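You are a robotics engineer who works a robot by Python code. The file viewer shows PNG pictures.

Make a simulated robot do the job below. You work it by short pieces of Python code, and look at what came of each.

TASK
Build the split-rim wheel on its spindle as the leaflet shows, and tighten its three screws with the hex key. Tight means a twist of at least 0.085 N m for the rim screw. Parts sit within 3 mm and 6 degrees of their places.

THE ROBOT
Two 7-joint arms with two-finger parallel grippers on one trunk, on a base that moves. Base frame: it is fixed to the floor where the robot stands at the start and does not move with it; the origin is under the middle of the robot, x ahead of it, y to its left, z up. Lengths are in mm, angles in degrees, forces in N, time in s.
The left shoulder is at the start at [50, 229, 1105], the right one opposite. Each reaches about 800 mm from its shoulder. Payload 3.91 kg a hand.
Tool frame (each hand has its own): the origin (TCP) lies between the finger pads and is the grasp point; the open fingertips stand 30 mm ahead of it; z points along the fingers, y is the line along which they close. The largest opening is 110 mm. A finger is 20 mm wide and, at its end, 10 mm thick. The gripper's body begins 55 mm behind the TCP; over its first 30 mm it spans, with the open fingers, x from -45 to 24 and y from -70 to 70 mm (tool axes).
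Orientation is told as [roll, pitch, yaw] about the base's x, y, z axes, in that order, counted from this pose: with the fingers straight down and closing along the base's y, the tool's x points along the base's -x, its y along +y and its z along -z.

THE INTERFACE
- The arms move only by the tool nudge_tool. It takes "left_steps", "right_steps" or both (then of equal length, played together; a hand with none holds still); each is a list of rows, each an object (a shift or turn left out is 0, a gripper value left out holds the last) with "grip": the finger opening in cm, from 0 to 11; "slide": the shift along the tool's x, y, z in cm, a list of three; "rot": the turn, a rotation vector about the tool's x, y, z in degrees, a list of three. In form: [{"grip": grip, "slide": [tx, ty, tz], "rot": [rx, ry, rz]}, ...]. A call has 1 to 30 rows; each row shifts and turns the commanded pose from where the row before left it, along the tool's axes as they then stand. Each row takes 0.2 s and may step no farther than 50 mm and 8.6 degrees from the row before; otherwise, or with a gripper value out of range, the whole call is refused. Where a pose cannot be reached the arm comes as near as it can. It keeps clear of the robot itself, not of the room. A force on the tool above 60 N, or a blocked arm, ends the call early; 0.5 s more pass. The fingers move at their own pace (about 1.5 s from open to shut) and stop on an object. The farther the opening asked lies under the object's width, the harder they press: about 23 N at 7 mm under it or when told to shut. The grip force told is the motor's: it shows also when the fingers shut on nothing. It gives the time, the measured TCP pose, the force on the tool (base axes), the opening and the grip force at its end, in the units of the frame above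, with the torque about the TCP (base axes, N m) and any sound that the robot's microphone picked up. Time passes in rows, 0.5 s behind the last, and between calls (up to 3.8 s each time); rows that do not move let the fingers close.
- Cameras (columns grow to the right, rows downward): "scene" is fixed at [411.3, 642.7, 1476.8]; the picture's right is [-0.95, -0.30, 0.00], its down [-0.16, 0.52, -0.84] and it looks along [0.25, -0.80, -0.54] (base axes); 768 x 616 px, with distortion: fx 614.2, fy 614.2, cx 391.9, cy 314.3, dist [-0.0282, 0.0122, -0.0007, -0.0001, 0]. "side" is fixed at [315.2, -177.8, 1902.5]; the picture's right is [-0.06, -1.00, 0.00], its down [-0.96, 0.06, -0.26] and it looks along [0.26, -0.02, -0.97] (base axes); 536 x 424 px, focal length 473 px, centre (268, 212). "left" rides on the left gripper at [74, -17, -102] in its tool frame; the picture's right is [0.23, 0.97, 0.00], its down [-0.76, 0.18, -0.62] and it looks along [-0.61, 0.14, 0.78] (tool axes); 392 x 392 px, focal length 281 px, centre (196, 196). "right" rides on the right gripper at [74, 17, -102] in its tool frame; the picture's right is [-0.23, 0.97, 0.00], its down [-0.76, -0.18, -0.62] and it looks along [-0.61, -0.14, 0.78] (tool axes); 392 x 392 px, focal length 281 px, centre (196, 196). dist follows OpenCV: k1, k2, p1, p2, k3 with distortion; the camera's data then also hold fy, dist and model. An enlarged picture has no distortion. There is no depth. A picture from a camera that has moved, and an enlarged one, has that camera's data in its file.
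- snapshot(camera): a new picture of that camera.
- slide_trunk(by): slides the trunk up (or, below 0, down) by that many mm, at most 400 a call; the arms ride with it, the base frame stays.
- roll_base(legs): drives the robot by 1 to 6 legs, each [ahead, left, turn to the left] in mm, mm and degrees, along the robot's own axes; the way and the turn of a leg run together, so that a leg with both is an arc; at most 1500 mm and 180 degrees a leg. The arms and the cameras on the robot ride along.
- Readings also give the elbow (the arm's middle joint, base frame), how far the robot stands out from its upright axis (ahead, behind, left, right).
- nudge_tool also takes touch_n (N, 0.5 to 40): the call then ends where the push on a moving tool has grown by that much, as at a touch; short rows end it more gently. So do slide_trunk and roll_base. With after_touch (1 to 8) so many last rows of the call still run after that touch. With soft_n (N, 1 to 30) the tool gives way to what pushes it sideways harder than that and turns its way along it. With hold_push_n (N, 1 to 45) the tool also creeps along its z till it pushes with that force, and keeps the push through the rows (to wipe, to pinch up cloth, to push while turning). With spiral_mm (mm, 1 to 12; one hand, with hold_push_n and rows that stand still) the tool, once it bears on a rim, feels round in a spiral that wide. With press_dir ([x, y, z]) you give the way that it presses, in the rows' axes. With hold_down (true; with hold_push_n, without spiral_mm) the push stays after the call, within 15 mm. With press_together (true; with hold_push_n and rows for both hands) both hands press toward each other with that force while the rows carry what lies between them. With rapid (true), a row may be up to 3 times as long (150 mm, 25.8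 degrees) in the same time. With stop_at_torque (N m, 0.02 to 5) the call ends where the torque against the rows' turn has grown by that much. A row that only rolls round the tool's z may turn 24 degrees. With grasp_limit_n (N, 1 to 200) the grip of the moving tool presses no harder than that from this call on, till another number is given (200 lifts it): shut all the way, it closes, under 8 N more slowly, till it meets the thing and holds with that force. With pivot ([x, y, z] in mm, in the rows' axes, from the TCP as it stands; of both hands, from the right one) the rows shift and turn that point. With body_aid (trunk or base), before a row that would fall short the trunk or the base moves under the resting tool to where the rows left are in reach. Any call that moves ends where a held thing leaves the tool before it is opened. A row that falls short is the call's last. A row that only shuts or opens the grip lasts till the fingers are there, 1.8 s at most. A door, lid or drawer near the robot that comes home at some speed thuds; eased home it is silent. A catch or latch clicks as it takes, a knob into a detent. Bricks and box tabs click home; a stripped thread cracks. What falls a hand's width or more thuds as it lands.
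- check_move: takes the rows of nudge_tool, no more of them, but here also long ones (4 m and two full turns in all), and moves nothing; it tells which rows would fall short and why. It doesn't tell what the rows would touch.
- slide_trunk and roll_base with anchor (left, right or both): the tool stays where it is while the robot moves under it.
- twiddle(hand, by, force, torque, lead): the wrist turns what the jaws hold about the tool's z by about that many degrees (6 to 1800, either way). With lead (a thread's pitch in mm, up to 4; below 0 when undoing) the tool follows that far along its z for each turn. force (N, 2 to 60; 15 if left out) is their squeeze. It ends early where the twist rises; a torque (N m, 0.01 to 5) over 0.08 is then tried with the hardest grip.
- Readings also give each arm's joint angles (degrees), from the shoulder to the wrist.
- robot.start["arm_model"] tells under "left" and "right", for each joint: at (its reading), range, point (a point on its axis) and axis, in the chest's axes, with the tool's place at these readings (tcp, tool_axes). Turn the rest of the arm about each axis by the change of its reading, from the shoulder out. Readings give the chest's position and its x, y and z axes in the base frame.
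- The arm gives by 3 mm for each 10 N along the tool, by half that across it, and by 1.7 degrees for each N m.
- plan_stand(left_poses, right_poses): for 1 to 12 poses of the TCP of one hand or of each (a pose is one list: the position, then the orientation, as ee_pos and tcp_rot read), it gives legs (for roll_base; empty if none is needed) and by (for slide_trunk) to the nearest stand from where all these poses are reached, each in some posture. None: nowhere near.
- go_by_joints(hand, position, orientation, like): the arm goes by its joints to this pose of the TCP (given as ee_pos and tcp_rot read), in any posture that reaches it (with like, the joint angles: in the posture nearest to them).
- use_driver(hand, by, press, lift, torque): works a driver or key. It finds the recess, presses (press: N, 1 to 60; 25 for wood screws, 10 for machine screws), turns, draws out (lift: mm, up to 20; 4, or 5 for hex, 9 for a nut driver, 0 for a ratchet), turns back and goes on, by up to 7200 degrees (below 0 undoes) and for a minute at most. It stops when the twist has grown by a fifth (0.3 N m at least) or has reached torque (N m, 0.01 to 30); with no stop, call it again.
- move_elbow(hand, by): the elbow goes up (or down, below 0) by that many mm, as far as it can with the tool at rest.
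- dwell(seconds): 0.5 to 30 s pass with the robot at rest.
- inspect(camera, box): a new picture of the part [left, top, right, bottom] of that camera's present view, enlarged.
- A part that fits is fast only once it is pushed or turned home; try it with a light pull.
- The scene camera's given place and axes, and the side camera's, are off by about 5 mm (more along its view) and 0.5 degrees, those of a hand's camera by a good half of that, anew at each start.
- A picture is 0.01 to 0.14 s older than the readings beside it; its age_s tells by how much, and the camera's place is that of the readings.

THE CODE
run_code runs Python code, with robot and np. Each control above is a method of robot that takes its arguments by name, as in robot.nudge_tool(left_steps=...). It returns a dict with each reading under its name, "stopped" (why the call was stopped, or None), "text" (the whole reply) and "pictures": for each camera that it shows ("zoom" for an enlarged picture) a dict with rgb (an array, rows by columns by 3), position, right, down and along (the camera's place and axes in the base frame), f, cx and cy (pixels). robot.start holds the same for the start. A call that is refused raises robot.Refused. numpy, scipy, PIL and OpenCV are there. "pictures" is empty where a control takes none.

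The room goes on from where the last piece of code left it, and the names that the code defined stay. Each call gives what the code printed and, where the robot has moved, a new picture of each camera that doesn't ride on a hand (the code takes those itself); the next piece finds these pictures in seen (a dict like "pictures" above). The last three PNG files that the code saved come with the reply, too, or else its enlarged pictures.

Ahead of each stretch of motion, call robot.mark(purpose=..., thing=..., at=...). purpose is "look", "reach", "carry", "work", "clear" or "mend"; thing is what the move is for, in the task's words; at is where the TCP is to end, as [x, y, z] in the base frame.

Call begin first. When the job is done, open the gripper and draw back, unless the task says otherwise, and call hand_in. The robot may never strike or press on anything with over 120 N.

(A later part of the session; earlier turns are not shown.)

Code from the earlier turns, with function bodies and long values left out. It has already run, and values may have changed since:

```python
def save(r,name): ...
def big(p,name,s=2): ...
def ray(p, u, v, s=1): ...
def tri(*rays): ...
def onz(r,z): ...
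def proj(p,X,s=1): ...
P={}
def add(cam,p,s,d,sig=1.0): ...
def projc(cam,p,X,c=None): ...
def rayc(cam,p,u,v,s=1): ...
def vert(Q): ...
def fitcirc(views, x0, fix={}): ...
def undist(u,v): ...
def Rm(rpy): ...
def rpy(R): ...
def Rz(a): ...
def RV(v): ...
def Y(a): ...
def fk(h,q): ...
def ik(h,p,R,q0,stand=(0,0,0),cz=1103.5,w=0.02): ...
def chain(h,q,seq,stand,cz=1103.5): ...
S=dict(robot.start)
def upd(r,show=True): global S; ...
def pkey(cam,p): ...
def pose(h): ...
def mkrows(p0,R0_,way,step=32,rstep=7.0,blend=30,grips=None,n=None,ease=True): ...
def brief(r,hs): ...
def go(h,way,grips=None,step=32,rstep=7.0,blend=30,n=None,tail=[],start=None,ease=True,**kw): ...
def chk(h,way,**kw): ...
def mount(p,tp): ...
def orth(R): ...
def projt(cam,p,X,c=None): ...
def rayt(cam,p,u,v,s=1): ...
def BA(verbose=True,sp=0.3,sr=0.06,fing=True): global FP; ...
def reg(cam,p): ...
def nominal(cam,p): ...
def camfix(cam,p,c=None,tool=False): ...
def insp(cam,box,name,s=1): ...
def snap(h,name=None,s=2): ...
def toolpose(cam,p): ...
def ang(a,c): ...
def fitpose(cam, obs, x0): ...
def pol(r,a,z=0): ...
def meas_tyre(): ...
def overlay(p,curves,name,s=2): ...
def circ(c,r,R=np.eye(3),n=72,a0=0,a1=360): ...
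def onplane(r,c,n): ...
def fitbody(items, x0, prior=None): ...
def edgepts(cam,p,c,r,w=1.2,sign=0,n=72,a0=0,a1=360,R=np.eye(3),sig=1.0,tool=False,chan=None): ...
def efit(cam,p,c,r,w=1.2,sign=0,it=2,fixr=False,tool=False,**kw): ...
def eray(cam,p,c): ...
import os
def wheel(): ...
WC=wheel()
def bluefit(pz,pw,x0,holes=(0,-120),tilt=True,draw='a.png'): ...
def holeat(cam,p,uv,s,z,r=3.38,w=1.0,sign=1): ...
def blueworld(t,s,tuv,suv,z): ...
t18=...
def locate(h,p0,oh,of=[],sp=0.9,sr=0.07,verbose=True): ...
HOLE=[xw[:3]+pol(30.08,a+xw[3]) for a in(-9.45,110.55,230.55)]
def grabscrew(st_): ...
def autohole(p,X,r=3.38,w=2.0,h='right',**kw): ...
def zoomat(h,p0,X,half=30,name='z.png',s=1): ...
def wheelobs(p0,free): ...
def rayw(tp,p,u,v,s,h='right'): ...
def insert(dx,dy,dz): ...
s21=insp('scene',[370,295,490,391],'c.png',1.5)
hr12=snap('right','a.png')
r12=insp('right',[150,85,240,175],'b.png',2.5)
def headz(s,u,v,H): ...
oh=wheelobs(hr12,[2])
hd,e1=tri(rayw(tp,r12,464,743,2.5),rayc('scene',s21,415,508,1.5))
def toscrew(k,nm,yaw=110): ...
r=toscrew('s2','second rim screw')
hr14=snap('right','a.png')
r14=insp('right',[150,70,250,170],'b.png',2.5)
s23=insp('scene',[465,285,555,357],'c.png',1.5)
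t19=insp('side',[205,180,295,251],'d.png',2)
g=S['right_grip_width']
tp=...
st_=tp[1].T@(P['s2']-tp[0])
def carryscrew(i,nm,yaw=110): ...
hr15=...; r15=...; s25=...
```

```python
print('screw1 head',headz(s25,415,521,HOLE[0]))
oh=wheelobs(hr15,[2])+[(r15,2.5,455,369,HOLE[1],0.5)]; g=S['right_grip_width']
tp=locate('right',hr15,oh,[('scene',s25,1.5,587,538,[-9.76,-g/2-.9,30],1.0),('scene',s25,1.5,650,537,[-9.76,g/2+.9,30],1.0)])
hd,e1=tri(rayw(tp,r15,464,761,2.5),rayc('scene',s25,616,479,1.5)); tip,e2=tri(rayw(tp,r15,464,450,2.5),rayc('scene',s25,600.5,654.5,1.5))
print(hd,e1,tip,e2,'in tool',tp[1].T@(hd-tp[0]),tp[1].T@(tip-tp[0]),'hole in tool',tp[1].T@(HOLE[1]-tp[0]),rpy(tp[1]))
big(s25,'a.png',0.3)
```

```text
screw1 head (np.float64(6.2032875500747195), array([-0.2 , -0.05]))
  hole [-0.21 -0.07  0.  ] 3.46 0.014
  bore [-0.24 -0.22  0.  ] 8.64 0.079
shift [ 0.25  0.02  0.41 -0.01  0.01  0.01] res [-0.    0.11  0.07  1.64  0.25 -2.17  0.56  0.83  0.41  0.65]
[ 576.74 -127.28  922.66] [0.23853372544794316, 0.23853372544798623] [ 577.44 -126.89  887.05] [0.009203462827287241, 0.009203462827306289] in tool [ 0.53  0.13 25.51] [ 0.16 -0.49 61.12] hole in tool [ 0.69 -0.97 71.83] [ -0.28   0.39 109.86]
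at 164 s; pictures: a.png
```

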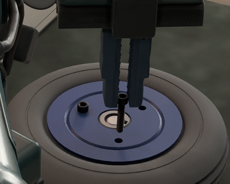

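```python
def insert2(tp,tip,H):
    tt=tp[1].T@(tip-tp[0]); yaw=rpy(tp[1])[2]; Rn=Y(yaw)
    off=Rn@np.array([tt[0],tt[1],0])
    tgt=np.array([H[0]-0.65*off[0],H[1]-0.65*off[1],tp[0][2]-3]); dz=tp[0][2]-tt[2]-(H[2]-24.5)
    n=int(round((dz-8)/5)); print('move',tgt-tp[0],dz)
    rows=mkrows(tp[0],tp[1],[(tgt,Rn)],n=1)+[{'slide':[0,0,(dz-8)/n/10]}]*n+[{'slide':[0,0,0.2]}]*4
    r=upd(robot.nudge_tool(right_steps=rows,touch_n=3),False); brief(r,['right']); return r
r=insert2(tp,tip,HOLE[1])
s26=insp('scene',[370,295,490,391],'c.png',1.5); hr16=snap('right'); r16=insp('right',[150,85,240,175],'b.png',2.5)
```

```text
move [ 1.31 -0.67 -3.  ] 35.192323870580026
STOPPED stopped in row 10 (right hand): the force on the tool changed by as much as was asked; the commanded pose now lies on the row's line, as far along as the tool got
clock: 166.9
right_ee_pos: [576.8, -126.9, 912.7]
right_tcp_rot: [-0.2, 0.0, 109.9]
right_contact_force: [0.2, -0.7, 0.6]
right_torque: [-0.01, 0.0, 0.03]
right_grip_width: 8.4
right_gripper_force: 22.8
right_joint angles: [85.4, 13.5, -85.8, 106.0, -93.7, 93.9, 152.3]
right_elbow: [517.5, -419.7, 1081.6]
right joints allow a turn about the tool's z of: [20.0, -320.0]
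stopped in row 10 (right hand): the force on the tool changed by as much as was asked; the commanded pose now lies on the row's line, as far along as the tool got
at 167 s; pictures: scene, side, c.png, b.png
```

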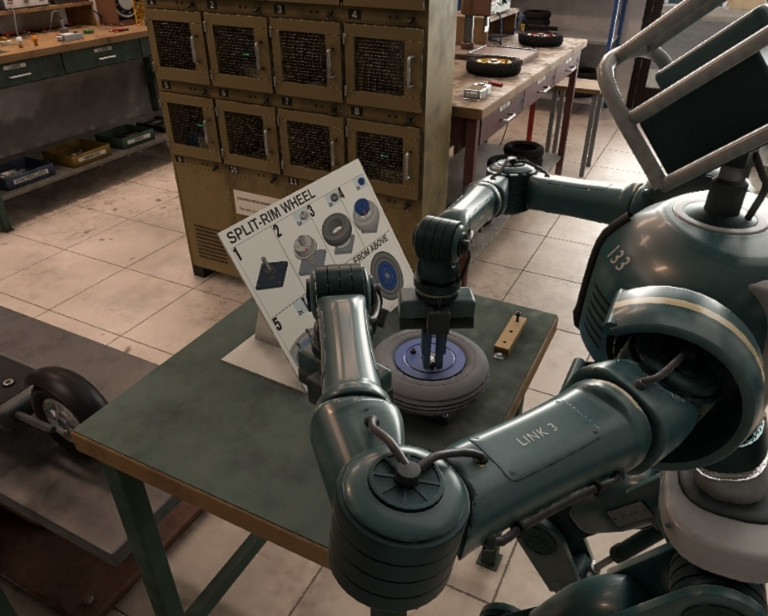

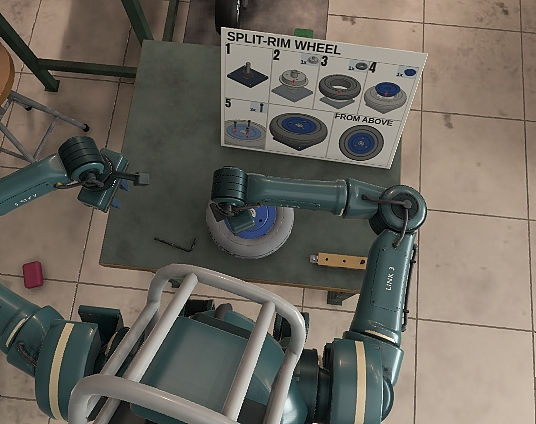

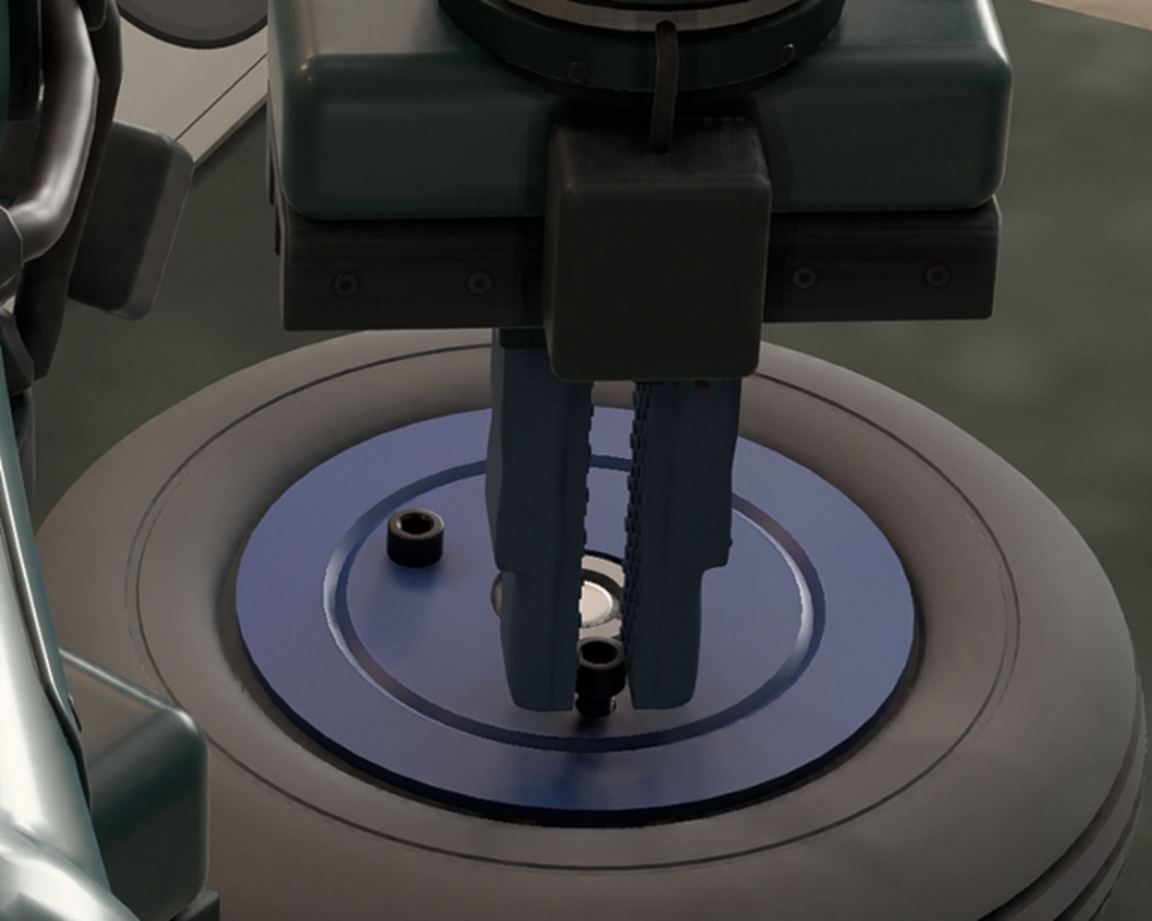

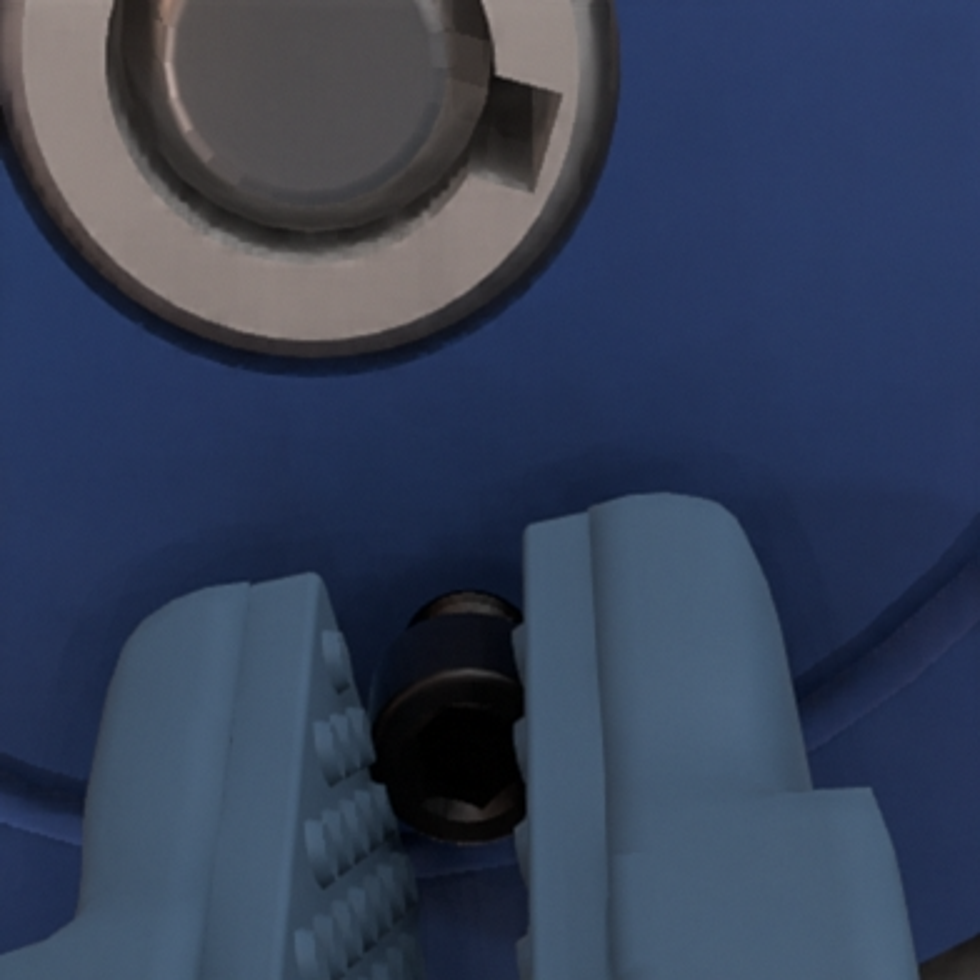

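```python
print(headz(s26,601,652,HOLE[1]))
robot.mark(purpose='work',thing='second rim screw (run in by the fingers)',at=[578.1,-127.3,908])
r=upd(robot.twiddle(hand='right',by=1800,force=12,torque=0.04,lead=1.0),False); brief(r,['right'])
s27=insp('scene',[370,295,490,391],'c.png',1.5); hr17=snap('right'); r17=insp('right',[150,85,240,175],'b.png',2.5)
```

```text
(np.float64(10.82566565385389), array([-0.65, -0.14]))
clock: 227.1
right_ee_pos: [578.3, -128.2, 909.0]
right_tcp_rot: [-0.4, 0.4, 108.6]
right_contact_force: [-0.5, -0.2, 0.5]
right_mean force: [-0.15, 0.01, -0.01]
right_torque: [0.0, -0.02, 0.0]
right_grip_width: 15.4
right_gripper_force: 0.1
right_joint angles: [81.4, 12.9, -82.5, 105.9, -97.1, 97.6, 153.4]
right_elbow: [515.8, -420.1, 1063.1]
fingers rolled: 1080.0
strokes: 7
at 227 s; pictures: scene, side, c.png, b.png
```

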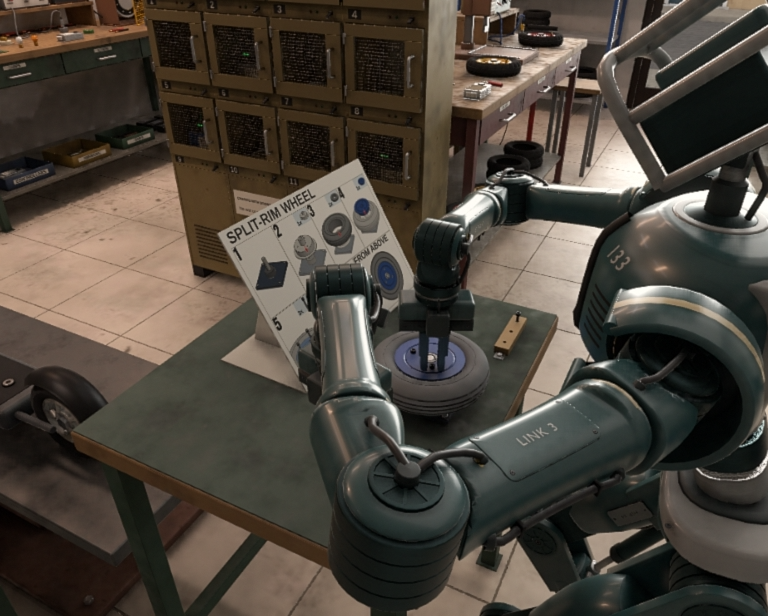

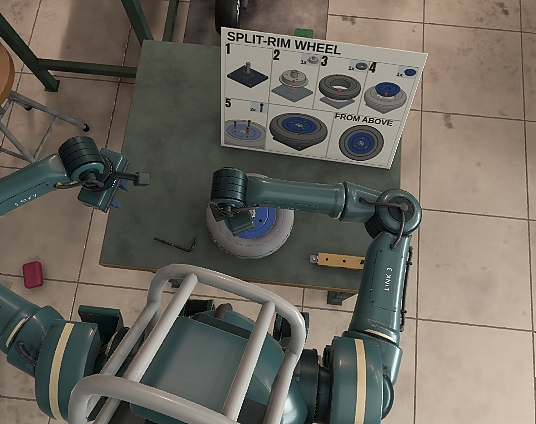

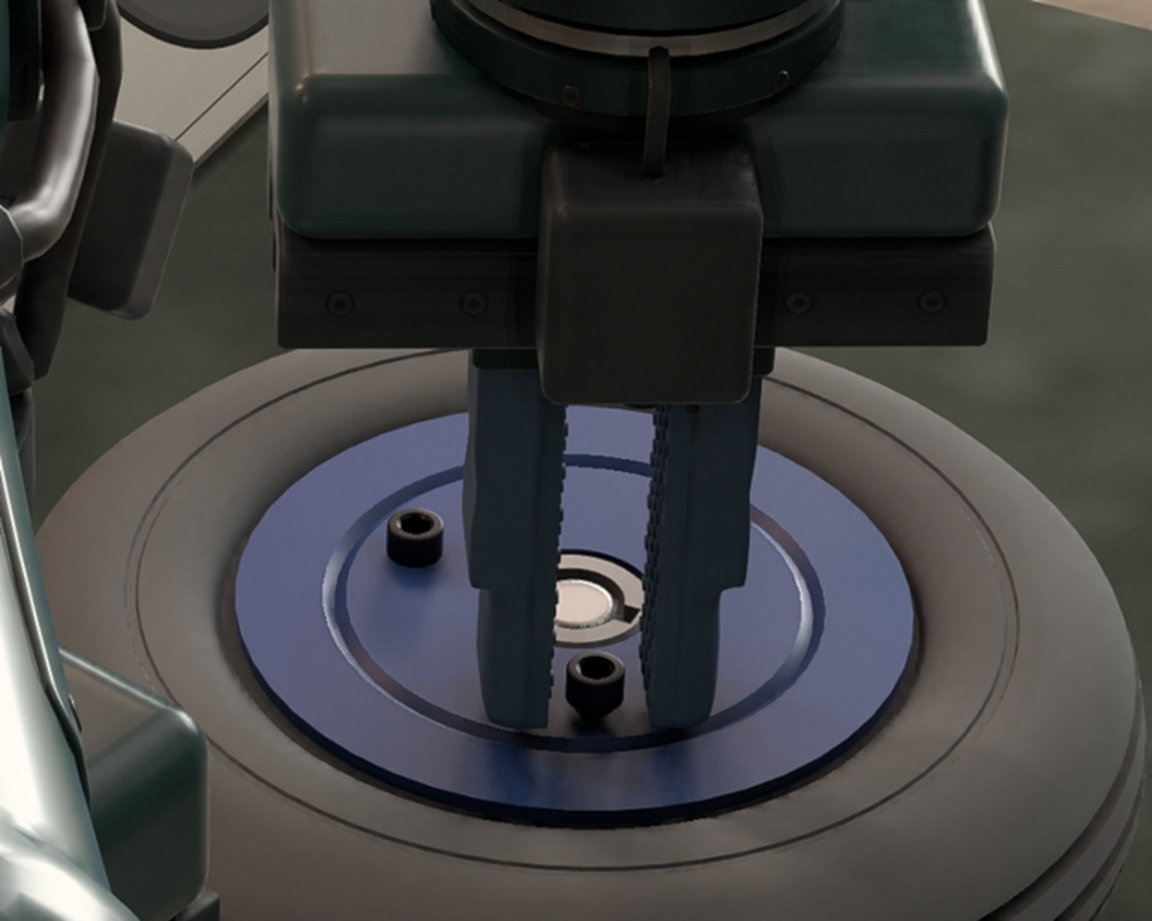

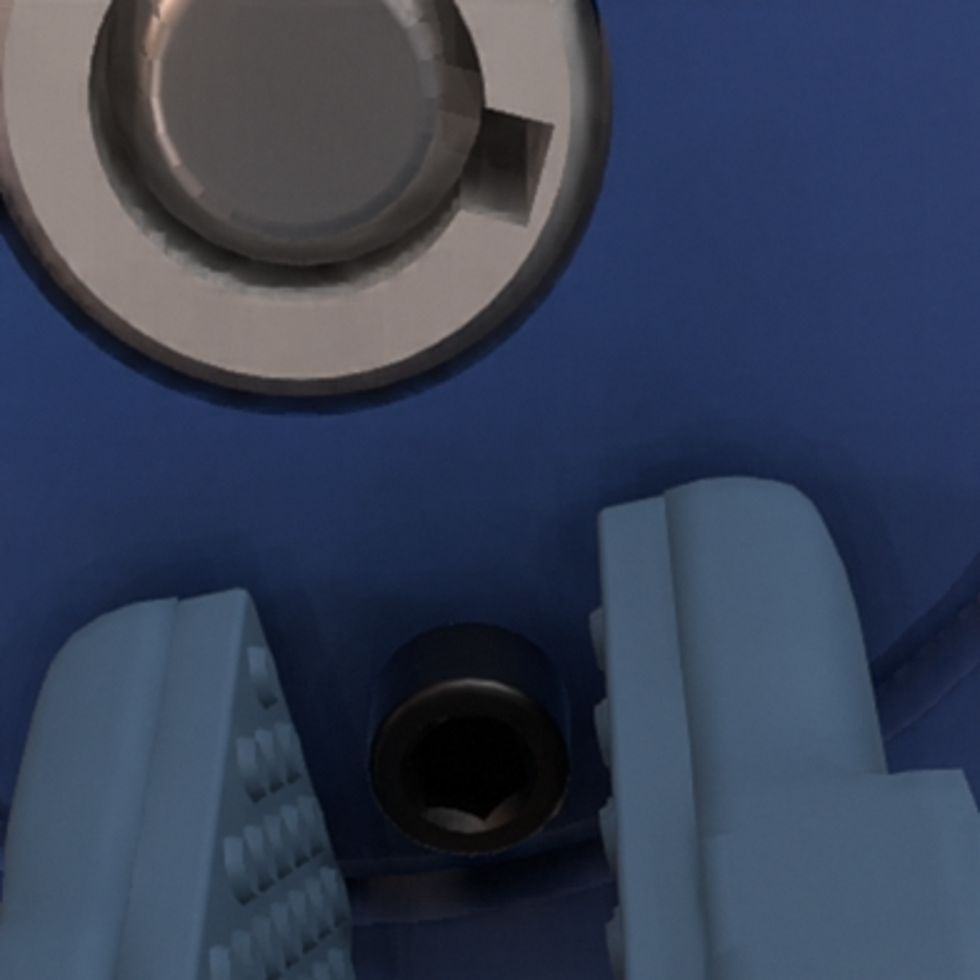

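```python
print(headz(s27,596,667,HOLE[1]))
oh=wheelobs(hr17,[2]); g=S['right_grip_width']
tp=locate('right',hr17,oh,[('scene',s27,1.5,547,727,[-9.76,-g/2-.9,30],1.0),('scene',s27,1.5,651,727,[-9.76,g/2+.9,30],1.0)])
hd,e1=tri(rayw(tp,r17,470,769,2.5),rayc('scene',s27,596,667,1.5)); ht=tp[1].T@(hd-tp[0]); print(hd,e1,ht)
if ht[2]>24.6:
    r=upd(robot.twiddle(hand='right',by=900,force=12,torque=0.04,lead=1.0),False); brief(r,['right'])
    s28=insp('scene',[370,295,490,391],'c.png',1.5); hr18=snap('right'); r18=insp('right',[150,85,240,175],'b.png',2.5)
```

```text
(np.float64(7.657519798250064), array([0.03, 0.01]))
  hole [-0.59 -0.34  0.  ] 3.48 0.014
  bore [-0.58 -0.27  0.  ] 8.79 0.018
shift [ 0.62  0.3   0.07  0.01  0.01 -0.03] res [-0.25  0.64  0.49 -1.    0.32  0.83  0.17  0.39]
[ 578.09 -127.09  884.15] [0.05209989672538638, 0.0520998967255673] [ 0.31  0.08 25.08]
STOPPED the twist at the wrist rose to the torque asked for
clock: 281.9
right_ee_pos: [577.9, -127.4, 907.7]
right_tcp_rot: [0.0, 0.8, -78.8]
right_contact_force: [-0.1, -0.6, 0.7]
right_mean force: [0.09, -0.13, -0.16]
right_torque: [-0.02, -0.01, 0.01]
right_grip_width: 15.5
right_gripper_force: 0.0
right_joint angles: [85.2, 13.7, -86.6, 105.7, -93.7, 92.7, -19.3]
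right_elbow: [515.3, -422.6, 1083.8]
fingers rolled: 724.0
strokes: 7
stopped: the twist at the wrist rose to the torque asked for
at 282 s; pictures: scene, side, c.png, b.png
```

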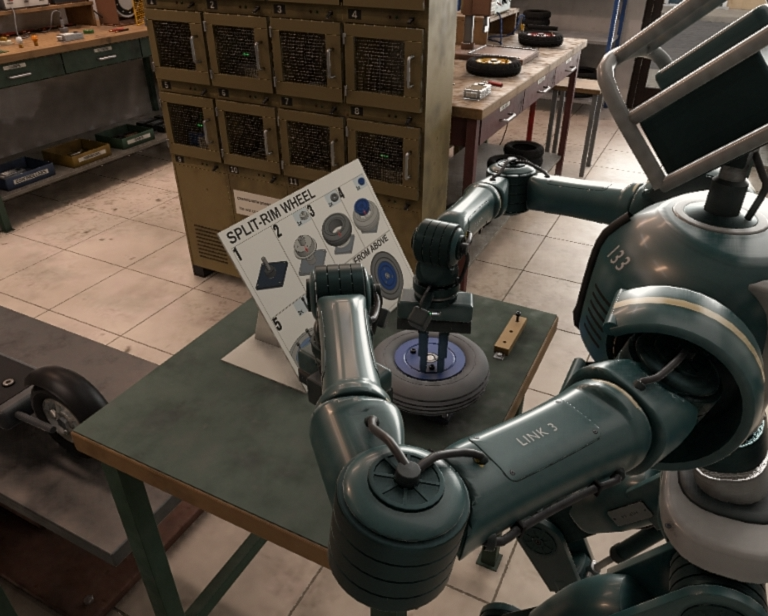

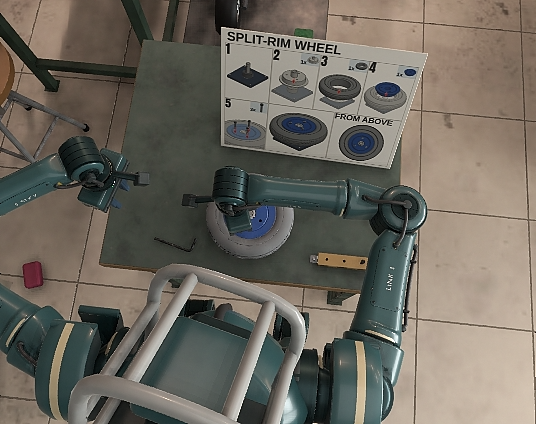

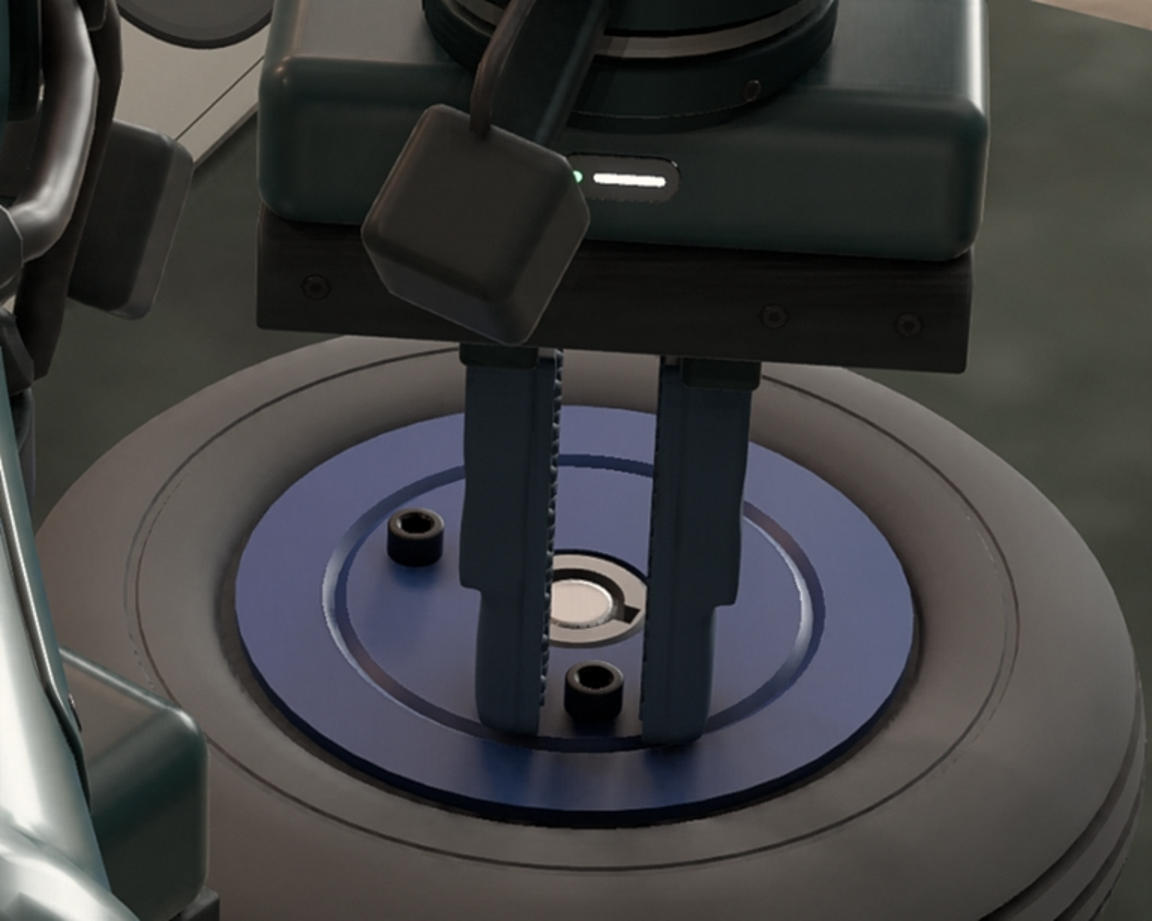

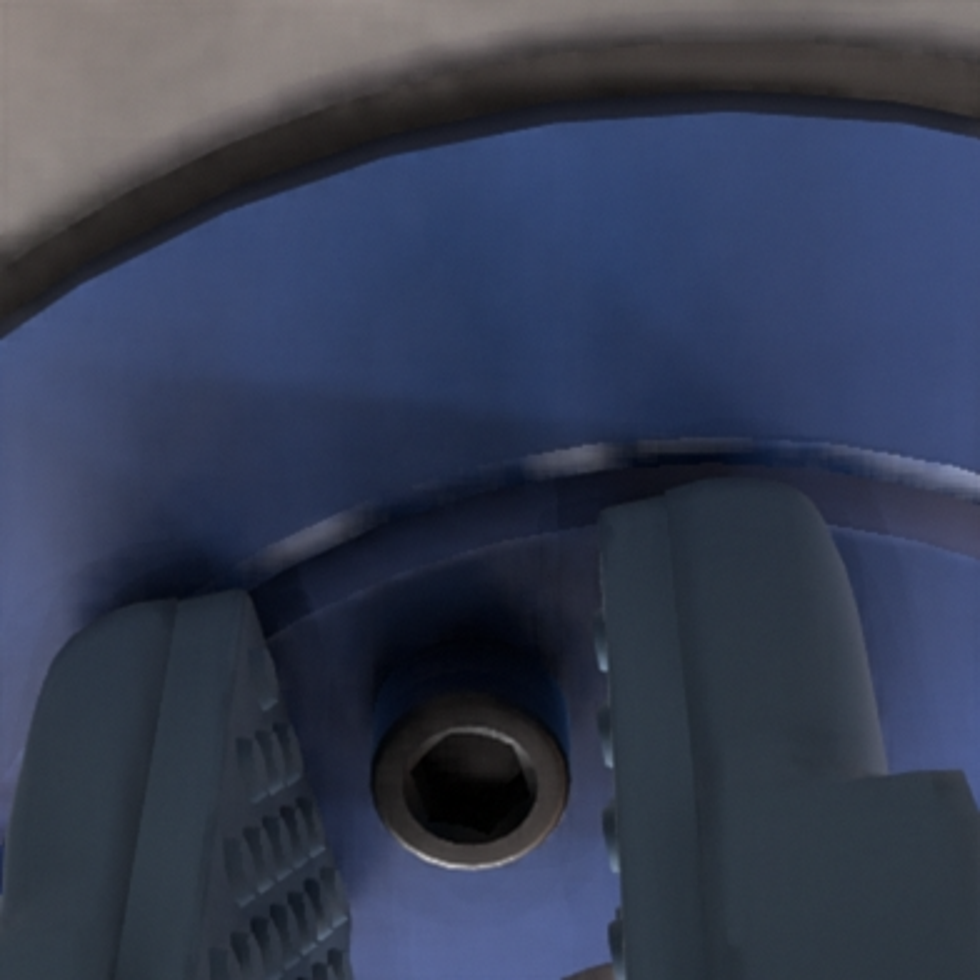

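```python
print(headz(s28,594,676,HOLE[1]))
r=toscrew('s3','third rim screw',yaw=-72)
hr19=snap('right','a.png'); r19=insp('right',[150,85,250,185],'b.png',2.5); s29=insp('scene',[465,275,555,347],'c.png',1.5)
```

```text
(np.float64(5.76356430694716), array([0.28, 0.06]))
clock: 284.9
right_ee_pos: [471.4, -404.1, 879.2]
right_tcp_rot: [0.1, -0.2, -71.9]
right_contact_force: [0.1, -0.4, -1.0]
right_torque: [-0.02, 0.03, -0.02]
right_grip_width: 21.9
right_gripper_force: 0.1
right_joint angles: [75.7, 75.3, -83.2, 136.6, -97.8, 87.8, -56.9]
right_elbow: [267.3, -622.9, 1082.8]
right joints allow a turn about the tool's z of: [230.0, -110.0]
at 285 s; pictures: scene, side, a.png, b.png, c.png
```

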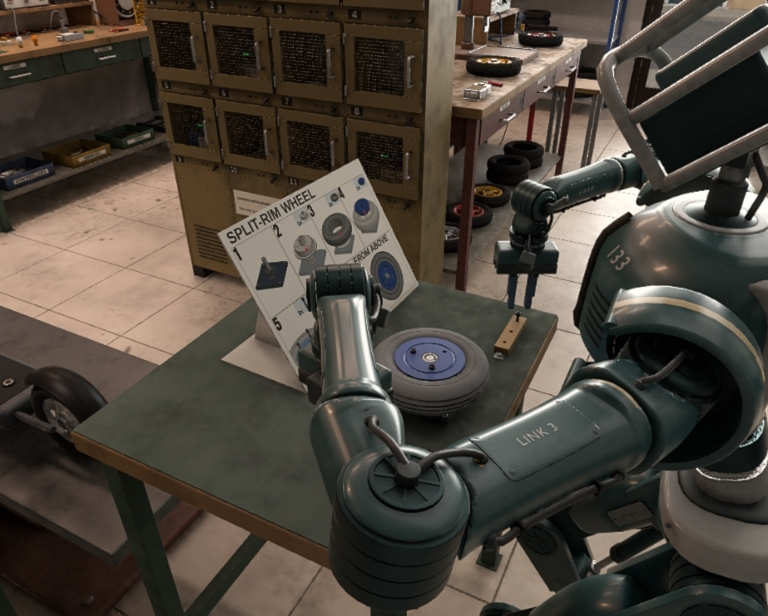

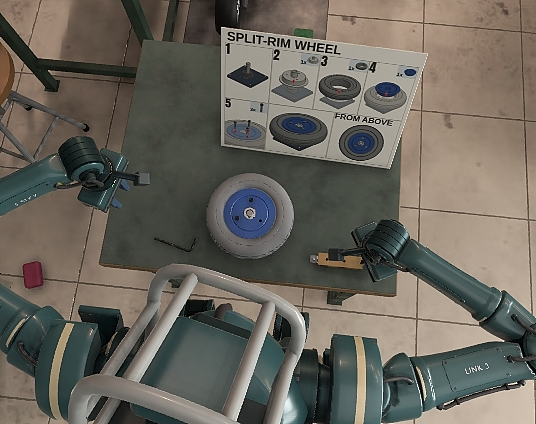

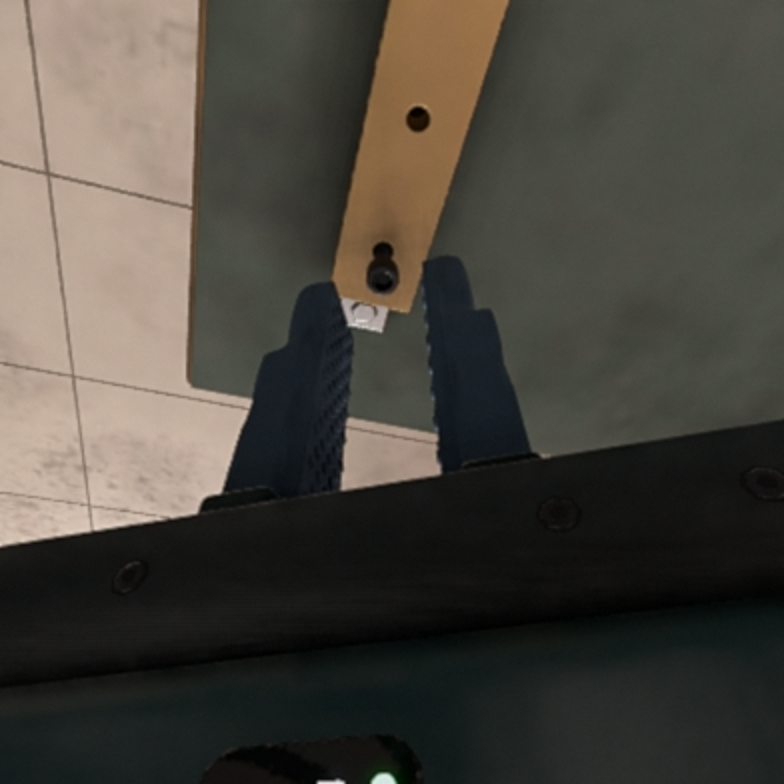

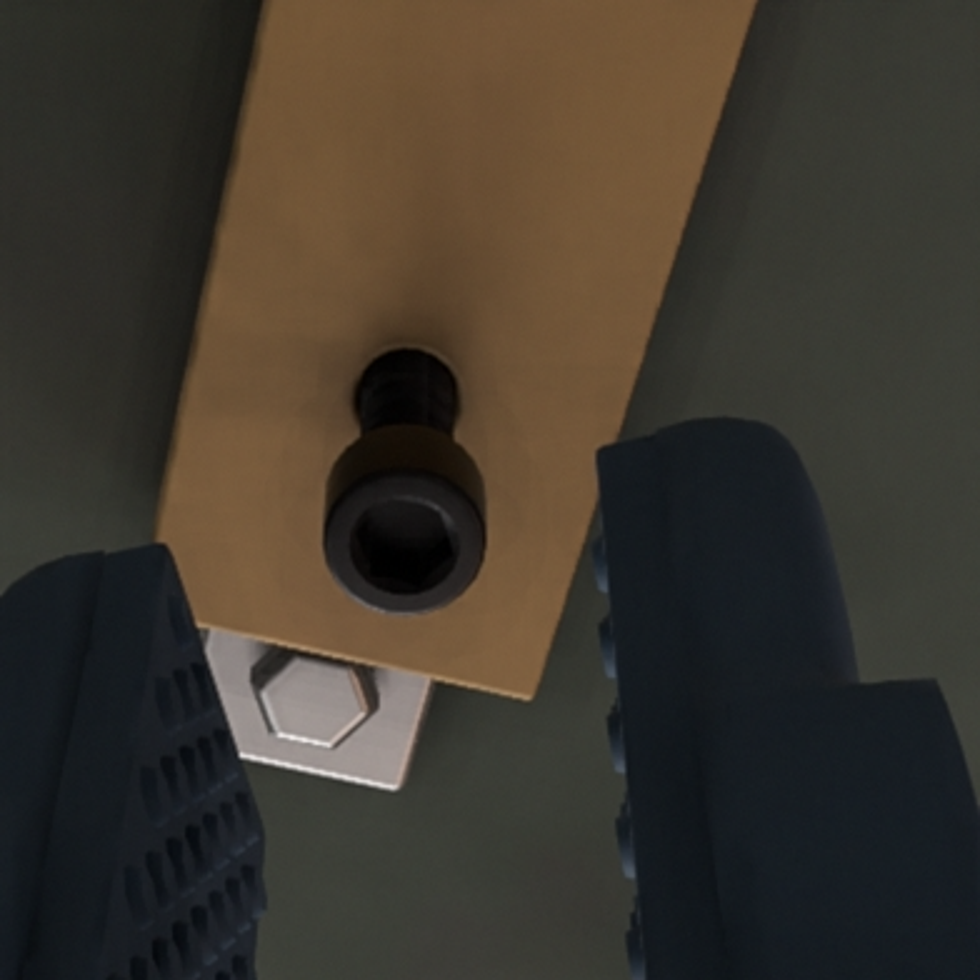

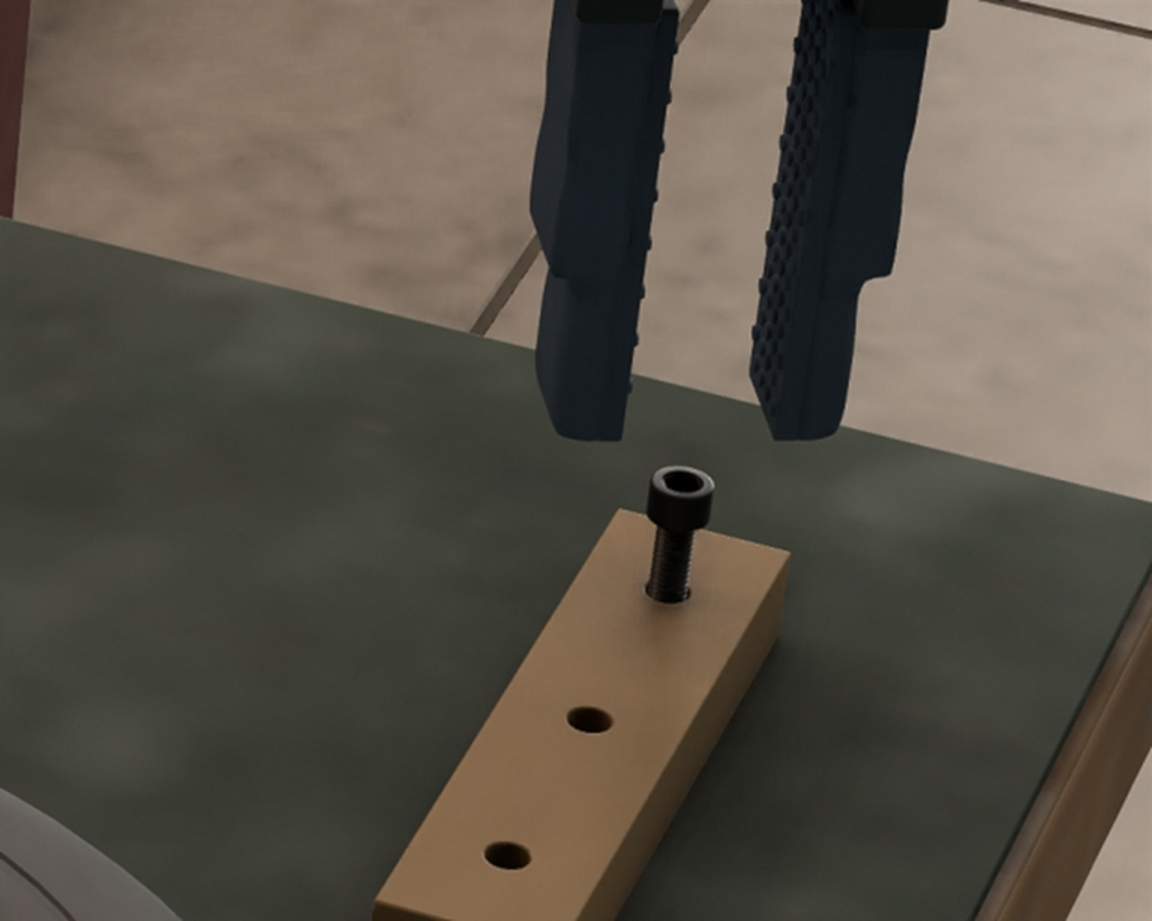

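```python
t20=insp('side',[205,180,295,251],'d.png',2); os.remove('d.png')
a=efit('side',t20,HOLE[2],3.38,sign=1,chan=[.1,.1,.8])[0]; print(a-HOLE[2]); HOLE[2]=a
g=S['right_grip_width']; h2=P['s2'].copy(); h2[2]=P['blk1'][2]
tp=locate('right',hr19,[(r19,2.5,404,546,P['s3'],1),(hr19,2,418,119,h2,0.4),(r19,2.5,531,701,P['blk4'],1.5)],
   [('scene',s29,1.5,621,441,[9.76,g/2+.9,30],1.0),('scene',s29,1.5,774,440,[9.76,-g/2-.9,30],1.0)])
st_=tp[1].T@(P['s3']-tp[0]); print(tp[0],st_)
if np.abs(st_[:2]).max()<3:
    grabscrew(st_-[0,0,0.3])
    if S['right_grip_width']>6:
        carryscrew(2,'third rim screw',yaw=-72)
        hr20=snap('right','a.png'); r20=insp('right',[150,85,240,175],'b.png',2.5); s30=insp('scene',[370,295,490,391],'c.png',1.5)
```

```text
[-0.21  0.57  0.  ]
shift [ 0.23 -0.01  0.17  0.    0.    0.  ] res [ 0.1  -0.18 -0.11  0.23 -0.24 -0.25 -0.79  0.02  0.98  0.31]
[ 471.15 -402.9   879.47] [-0.77 -1.38 44.28]
clock: 286.4
right_ee_pos: [469.7, -402.7, 860.0]
right_contact_force: [-0.9, -0.5, 0.3]
right_grip_width: 8.4
right_gripper_force: 23.1
right joints allow a turn about the tool's z of: [230.0, -110.0]
clock: 289.5
right_ee_pos: [569.1, -179.7, 949.9]
right_tcp_rot: [0.2, 0.2, -71.9]
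right_contact_force: [0.3, 0.2, -0.4]
right_torque: [-0.04, -0.01, -0.03]
right_grip_width: 8.4
right_gripper_force: 22.4
right_joint angles: [88.7, 23.4, -82.8, 113.0, -88.5, 96.3, -28.5]
right_elbow: [494.8, -467.7, 1102.1]
right joints allow a turn about the tool's z of: [200.0, -140.0]
at 289 s; pictures: scene, side, a.png, b.png, c.png
```

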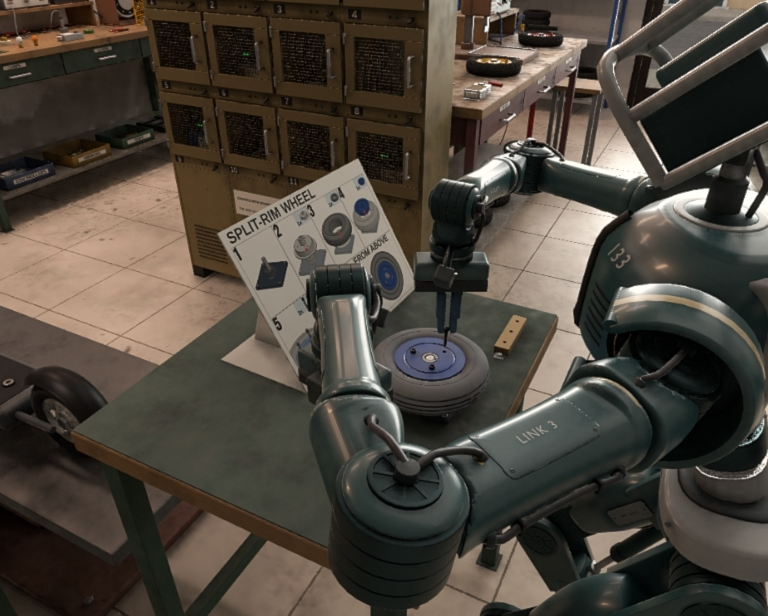

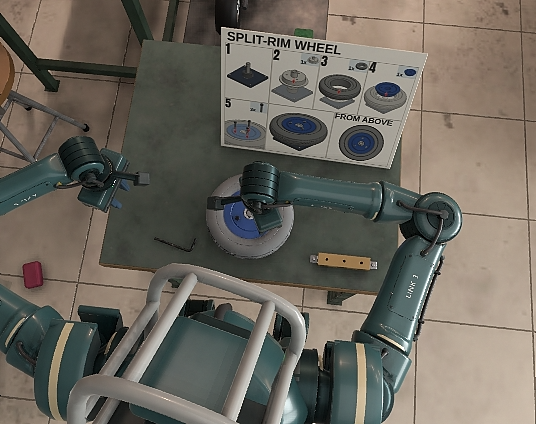

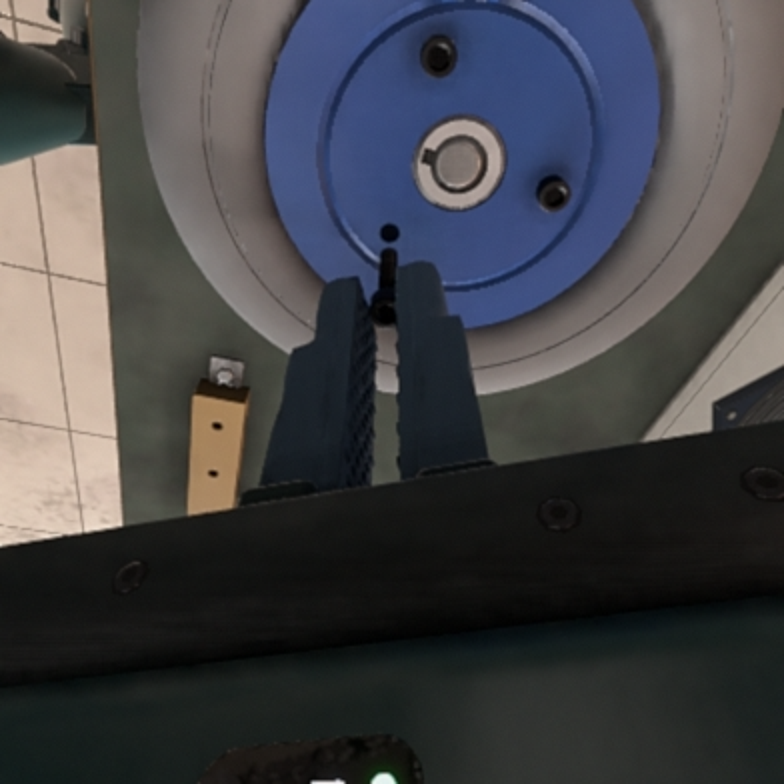

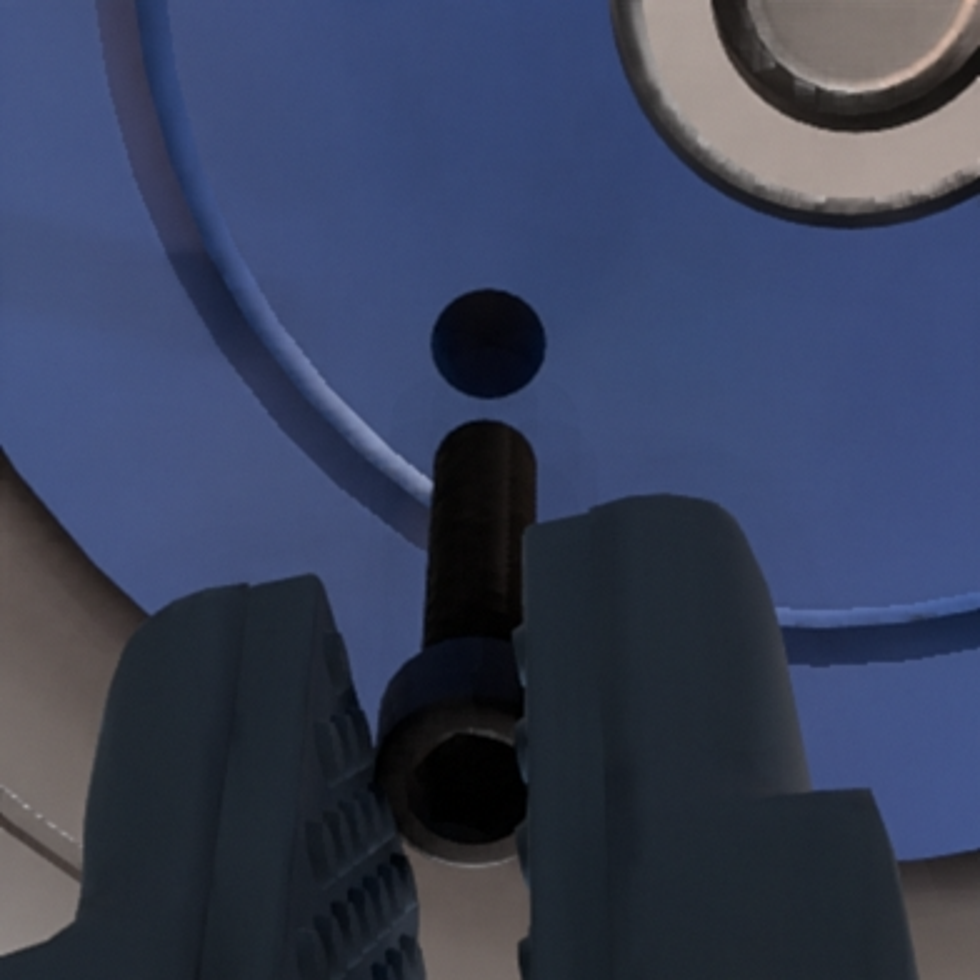

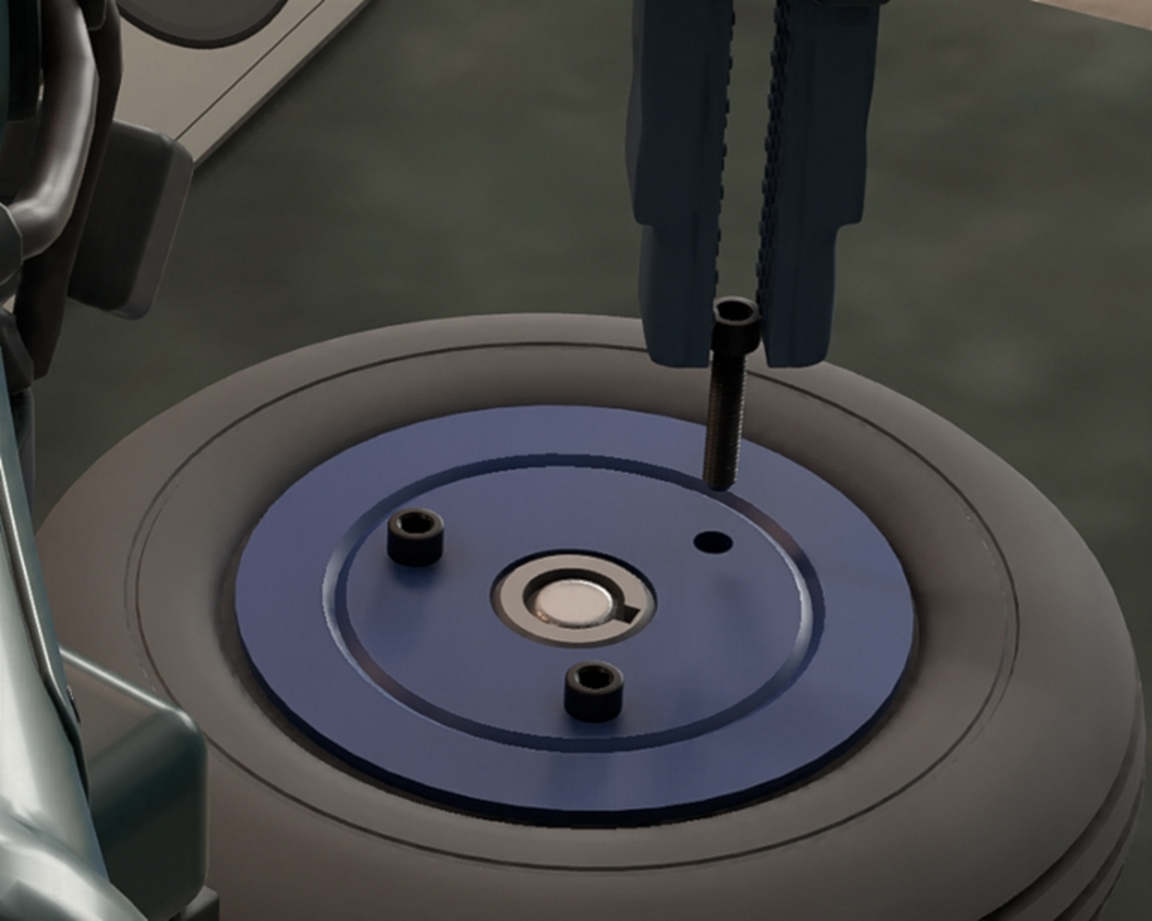

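```python
a=efit('side',t20,WC,8.75,sign=1,w=0.9)[0]; print('bore moved',a-WC); WC=a
oh=wheelobs(hr20,[])+[(r20,2.5,488,344,HOLE[2],0.5)]; g=S['right_grip_width']
tp=locate('right',hr20,oh,[('scene',s30,1.5,708,367,[9.76,g/2+.9,30],1.0),('scene',s30,1.5,768,367,[9.76,-g/2-.9,30],1.0)])
hd,e1=tri(rayw(tp,r20,469,786,2.5),rayc('scene',s30,737,309,1.5)); tip,e2=tri(rayw(tp,r20,486,458,2.5),rayc('scene',s30,720,483,1.5))
print(hd,e1,tip,e2,'in tool',tp[1].T@(hd-tp[0]),tp[1].T@(tip-tp[0]),'hole in tool',tp[1].T@(HOLE[2]-tp[0]),rpy(tp[1]))
if np.linalg.norm((tip-HOLE[2])[:2])<3.5:
    r=insert2(tp,tip,HOLE[2])
    s31=insp('scene',[370,295,490,391],'c.png',1.5); hr21=snap('right'); r21=insp('right',[150,85,240,175],'b.png',2.5)
```

```text
bore moved [-0.14  0.37  0.  ]
  bore [-0.   0.4  0. ] 8.84 0.007
shift [ 0.19 -0.58 -0.75  0.    0.02  0.  ] res [-0.86  0.61  0.55 -0.84  0.6   0.41  0.84  0.28]
[ 568.51 -180.57  923.62] [0.10727153344606609, 0.1072715334460401] [ 569.36 -180.19  887.52] [0.05053438903796867, 0.050534389037991935] in tool [-0.56 -0.24 25.01] [-0.61  0.59 61.12] hole in tool [ 1.46  1.28 72.29] [  0.14   0.22 -71.9 ]
move [ 0.36  2.37 -3.  ] 35.6693604522402
STOPPED stopped in row 11 (right hand): the force on the tool changed by as much as was asked; the commanded pose now lies on the row's line, as far along as the tool got
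clock: 292.4
right_ee_pos: [569.1, -177.4, 912.9]
right_tcp_rot: [0.0, 0.0, -71.8]
right_contact_force: [-0.2, -0.9, 0.9]
right_torque: [-0.02, 0.0, -0.01]
right_grip_width: 8.4
right_gripper_force: 23.7
right_joint angles: [85.3, 22.9, -86.1, 112.6, -93.1, 93.6, -28.7]
right_elbow: [495.9, -469.2, 1084.7]
right joints allow a turn about the tool's z of: [200.0, -140.0]
stopped in row 11 (right hand): the force on the tool changed by as much as was asked; the commanded pose now lies on the row's line, as far along as the tool got
at 292 s; pictures: scene, side, c.png, b.png
```

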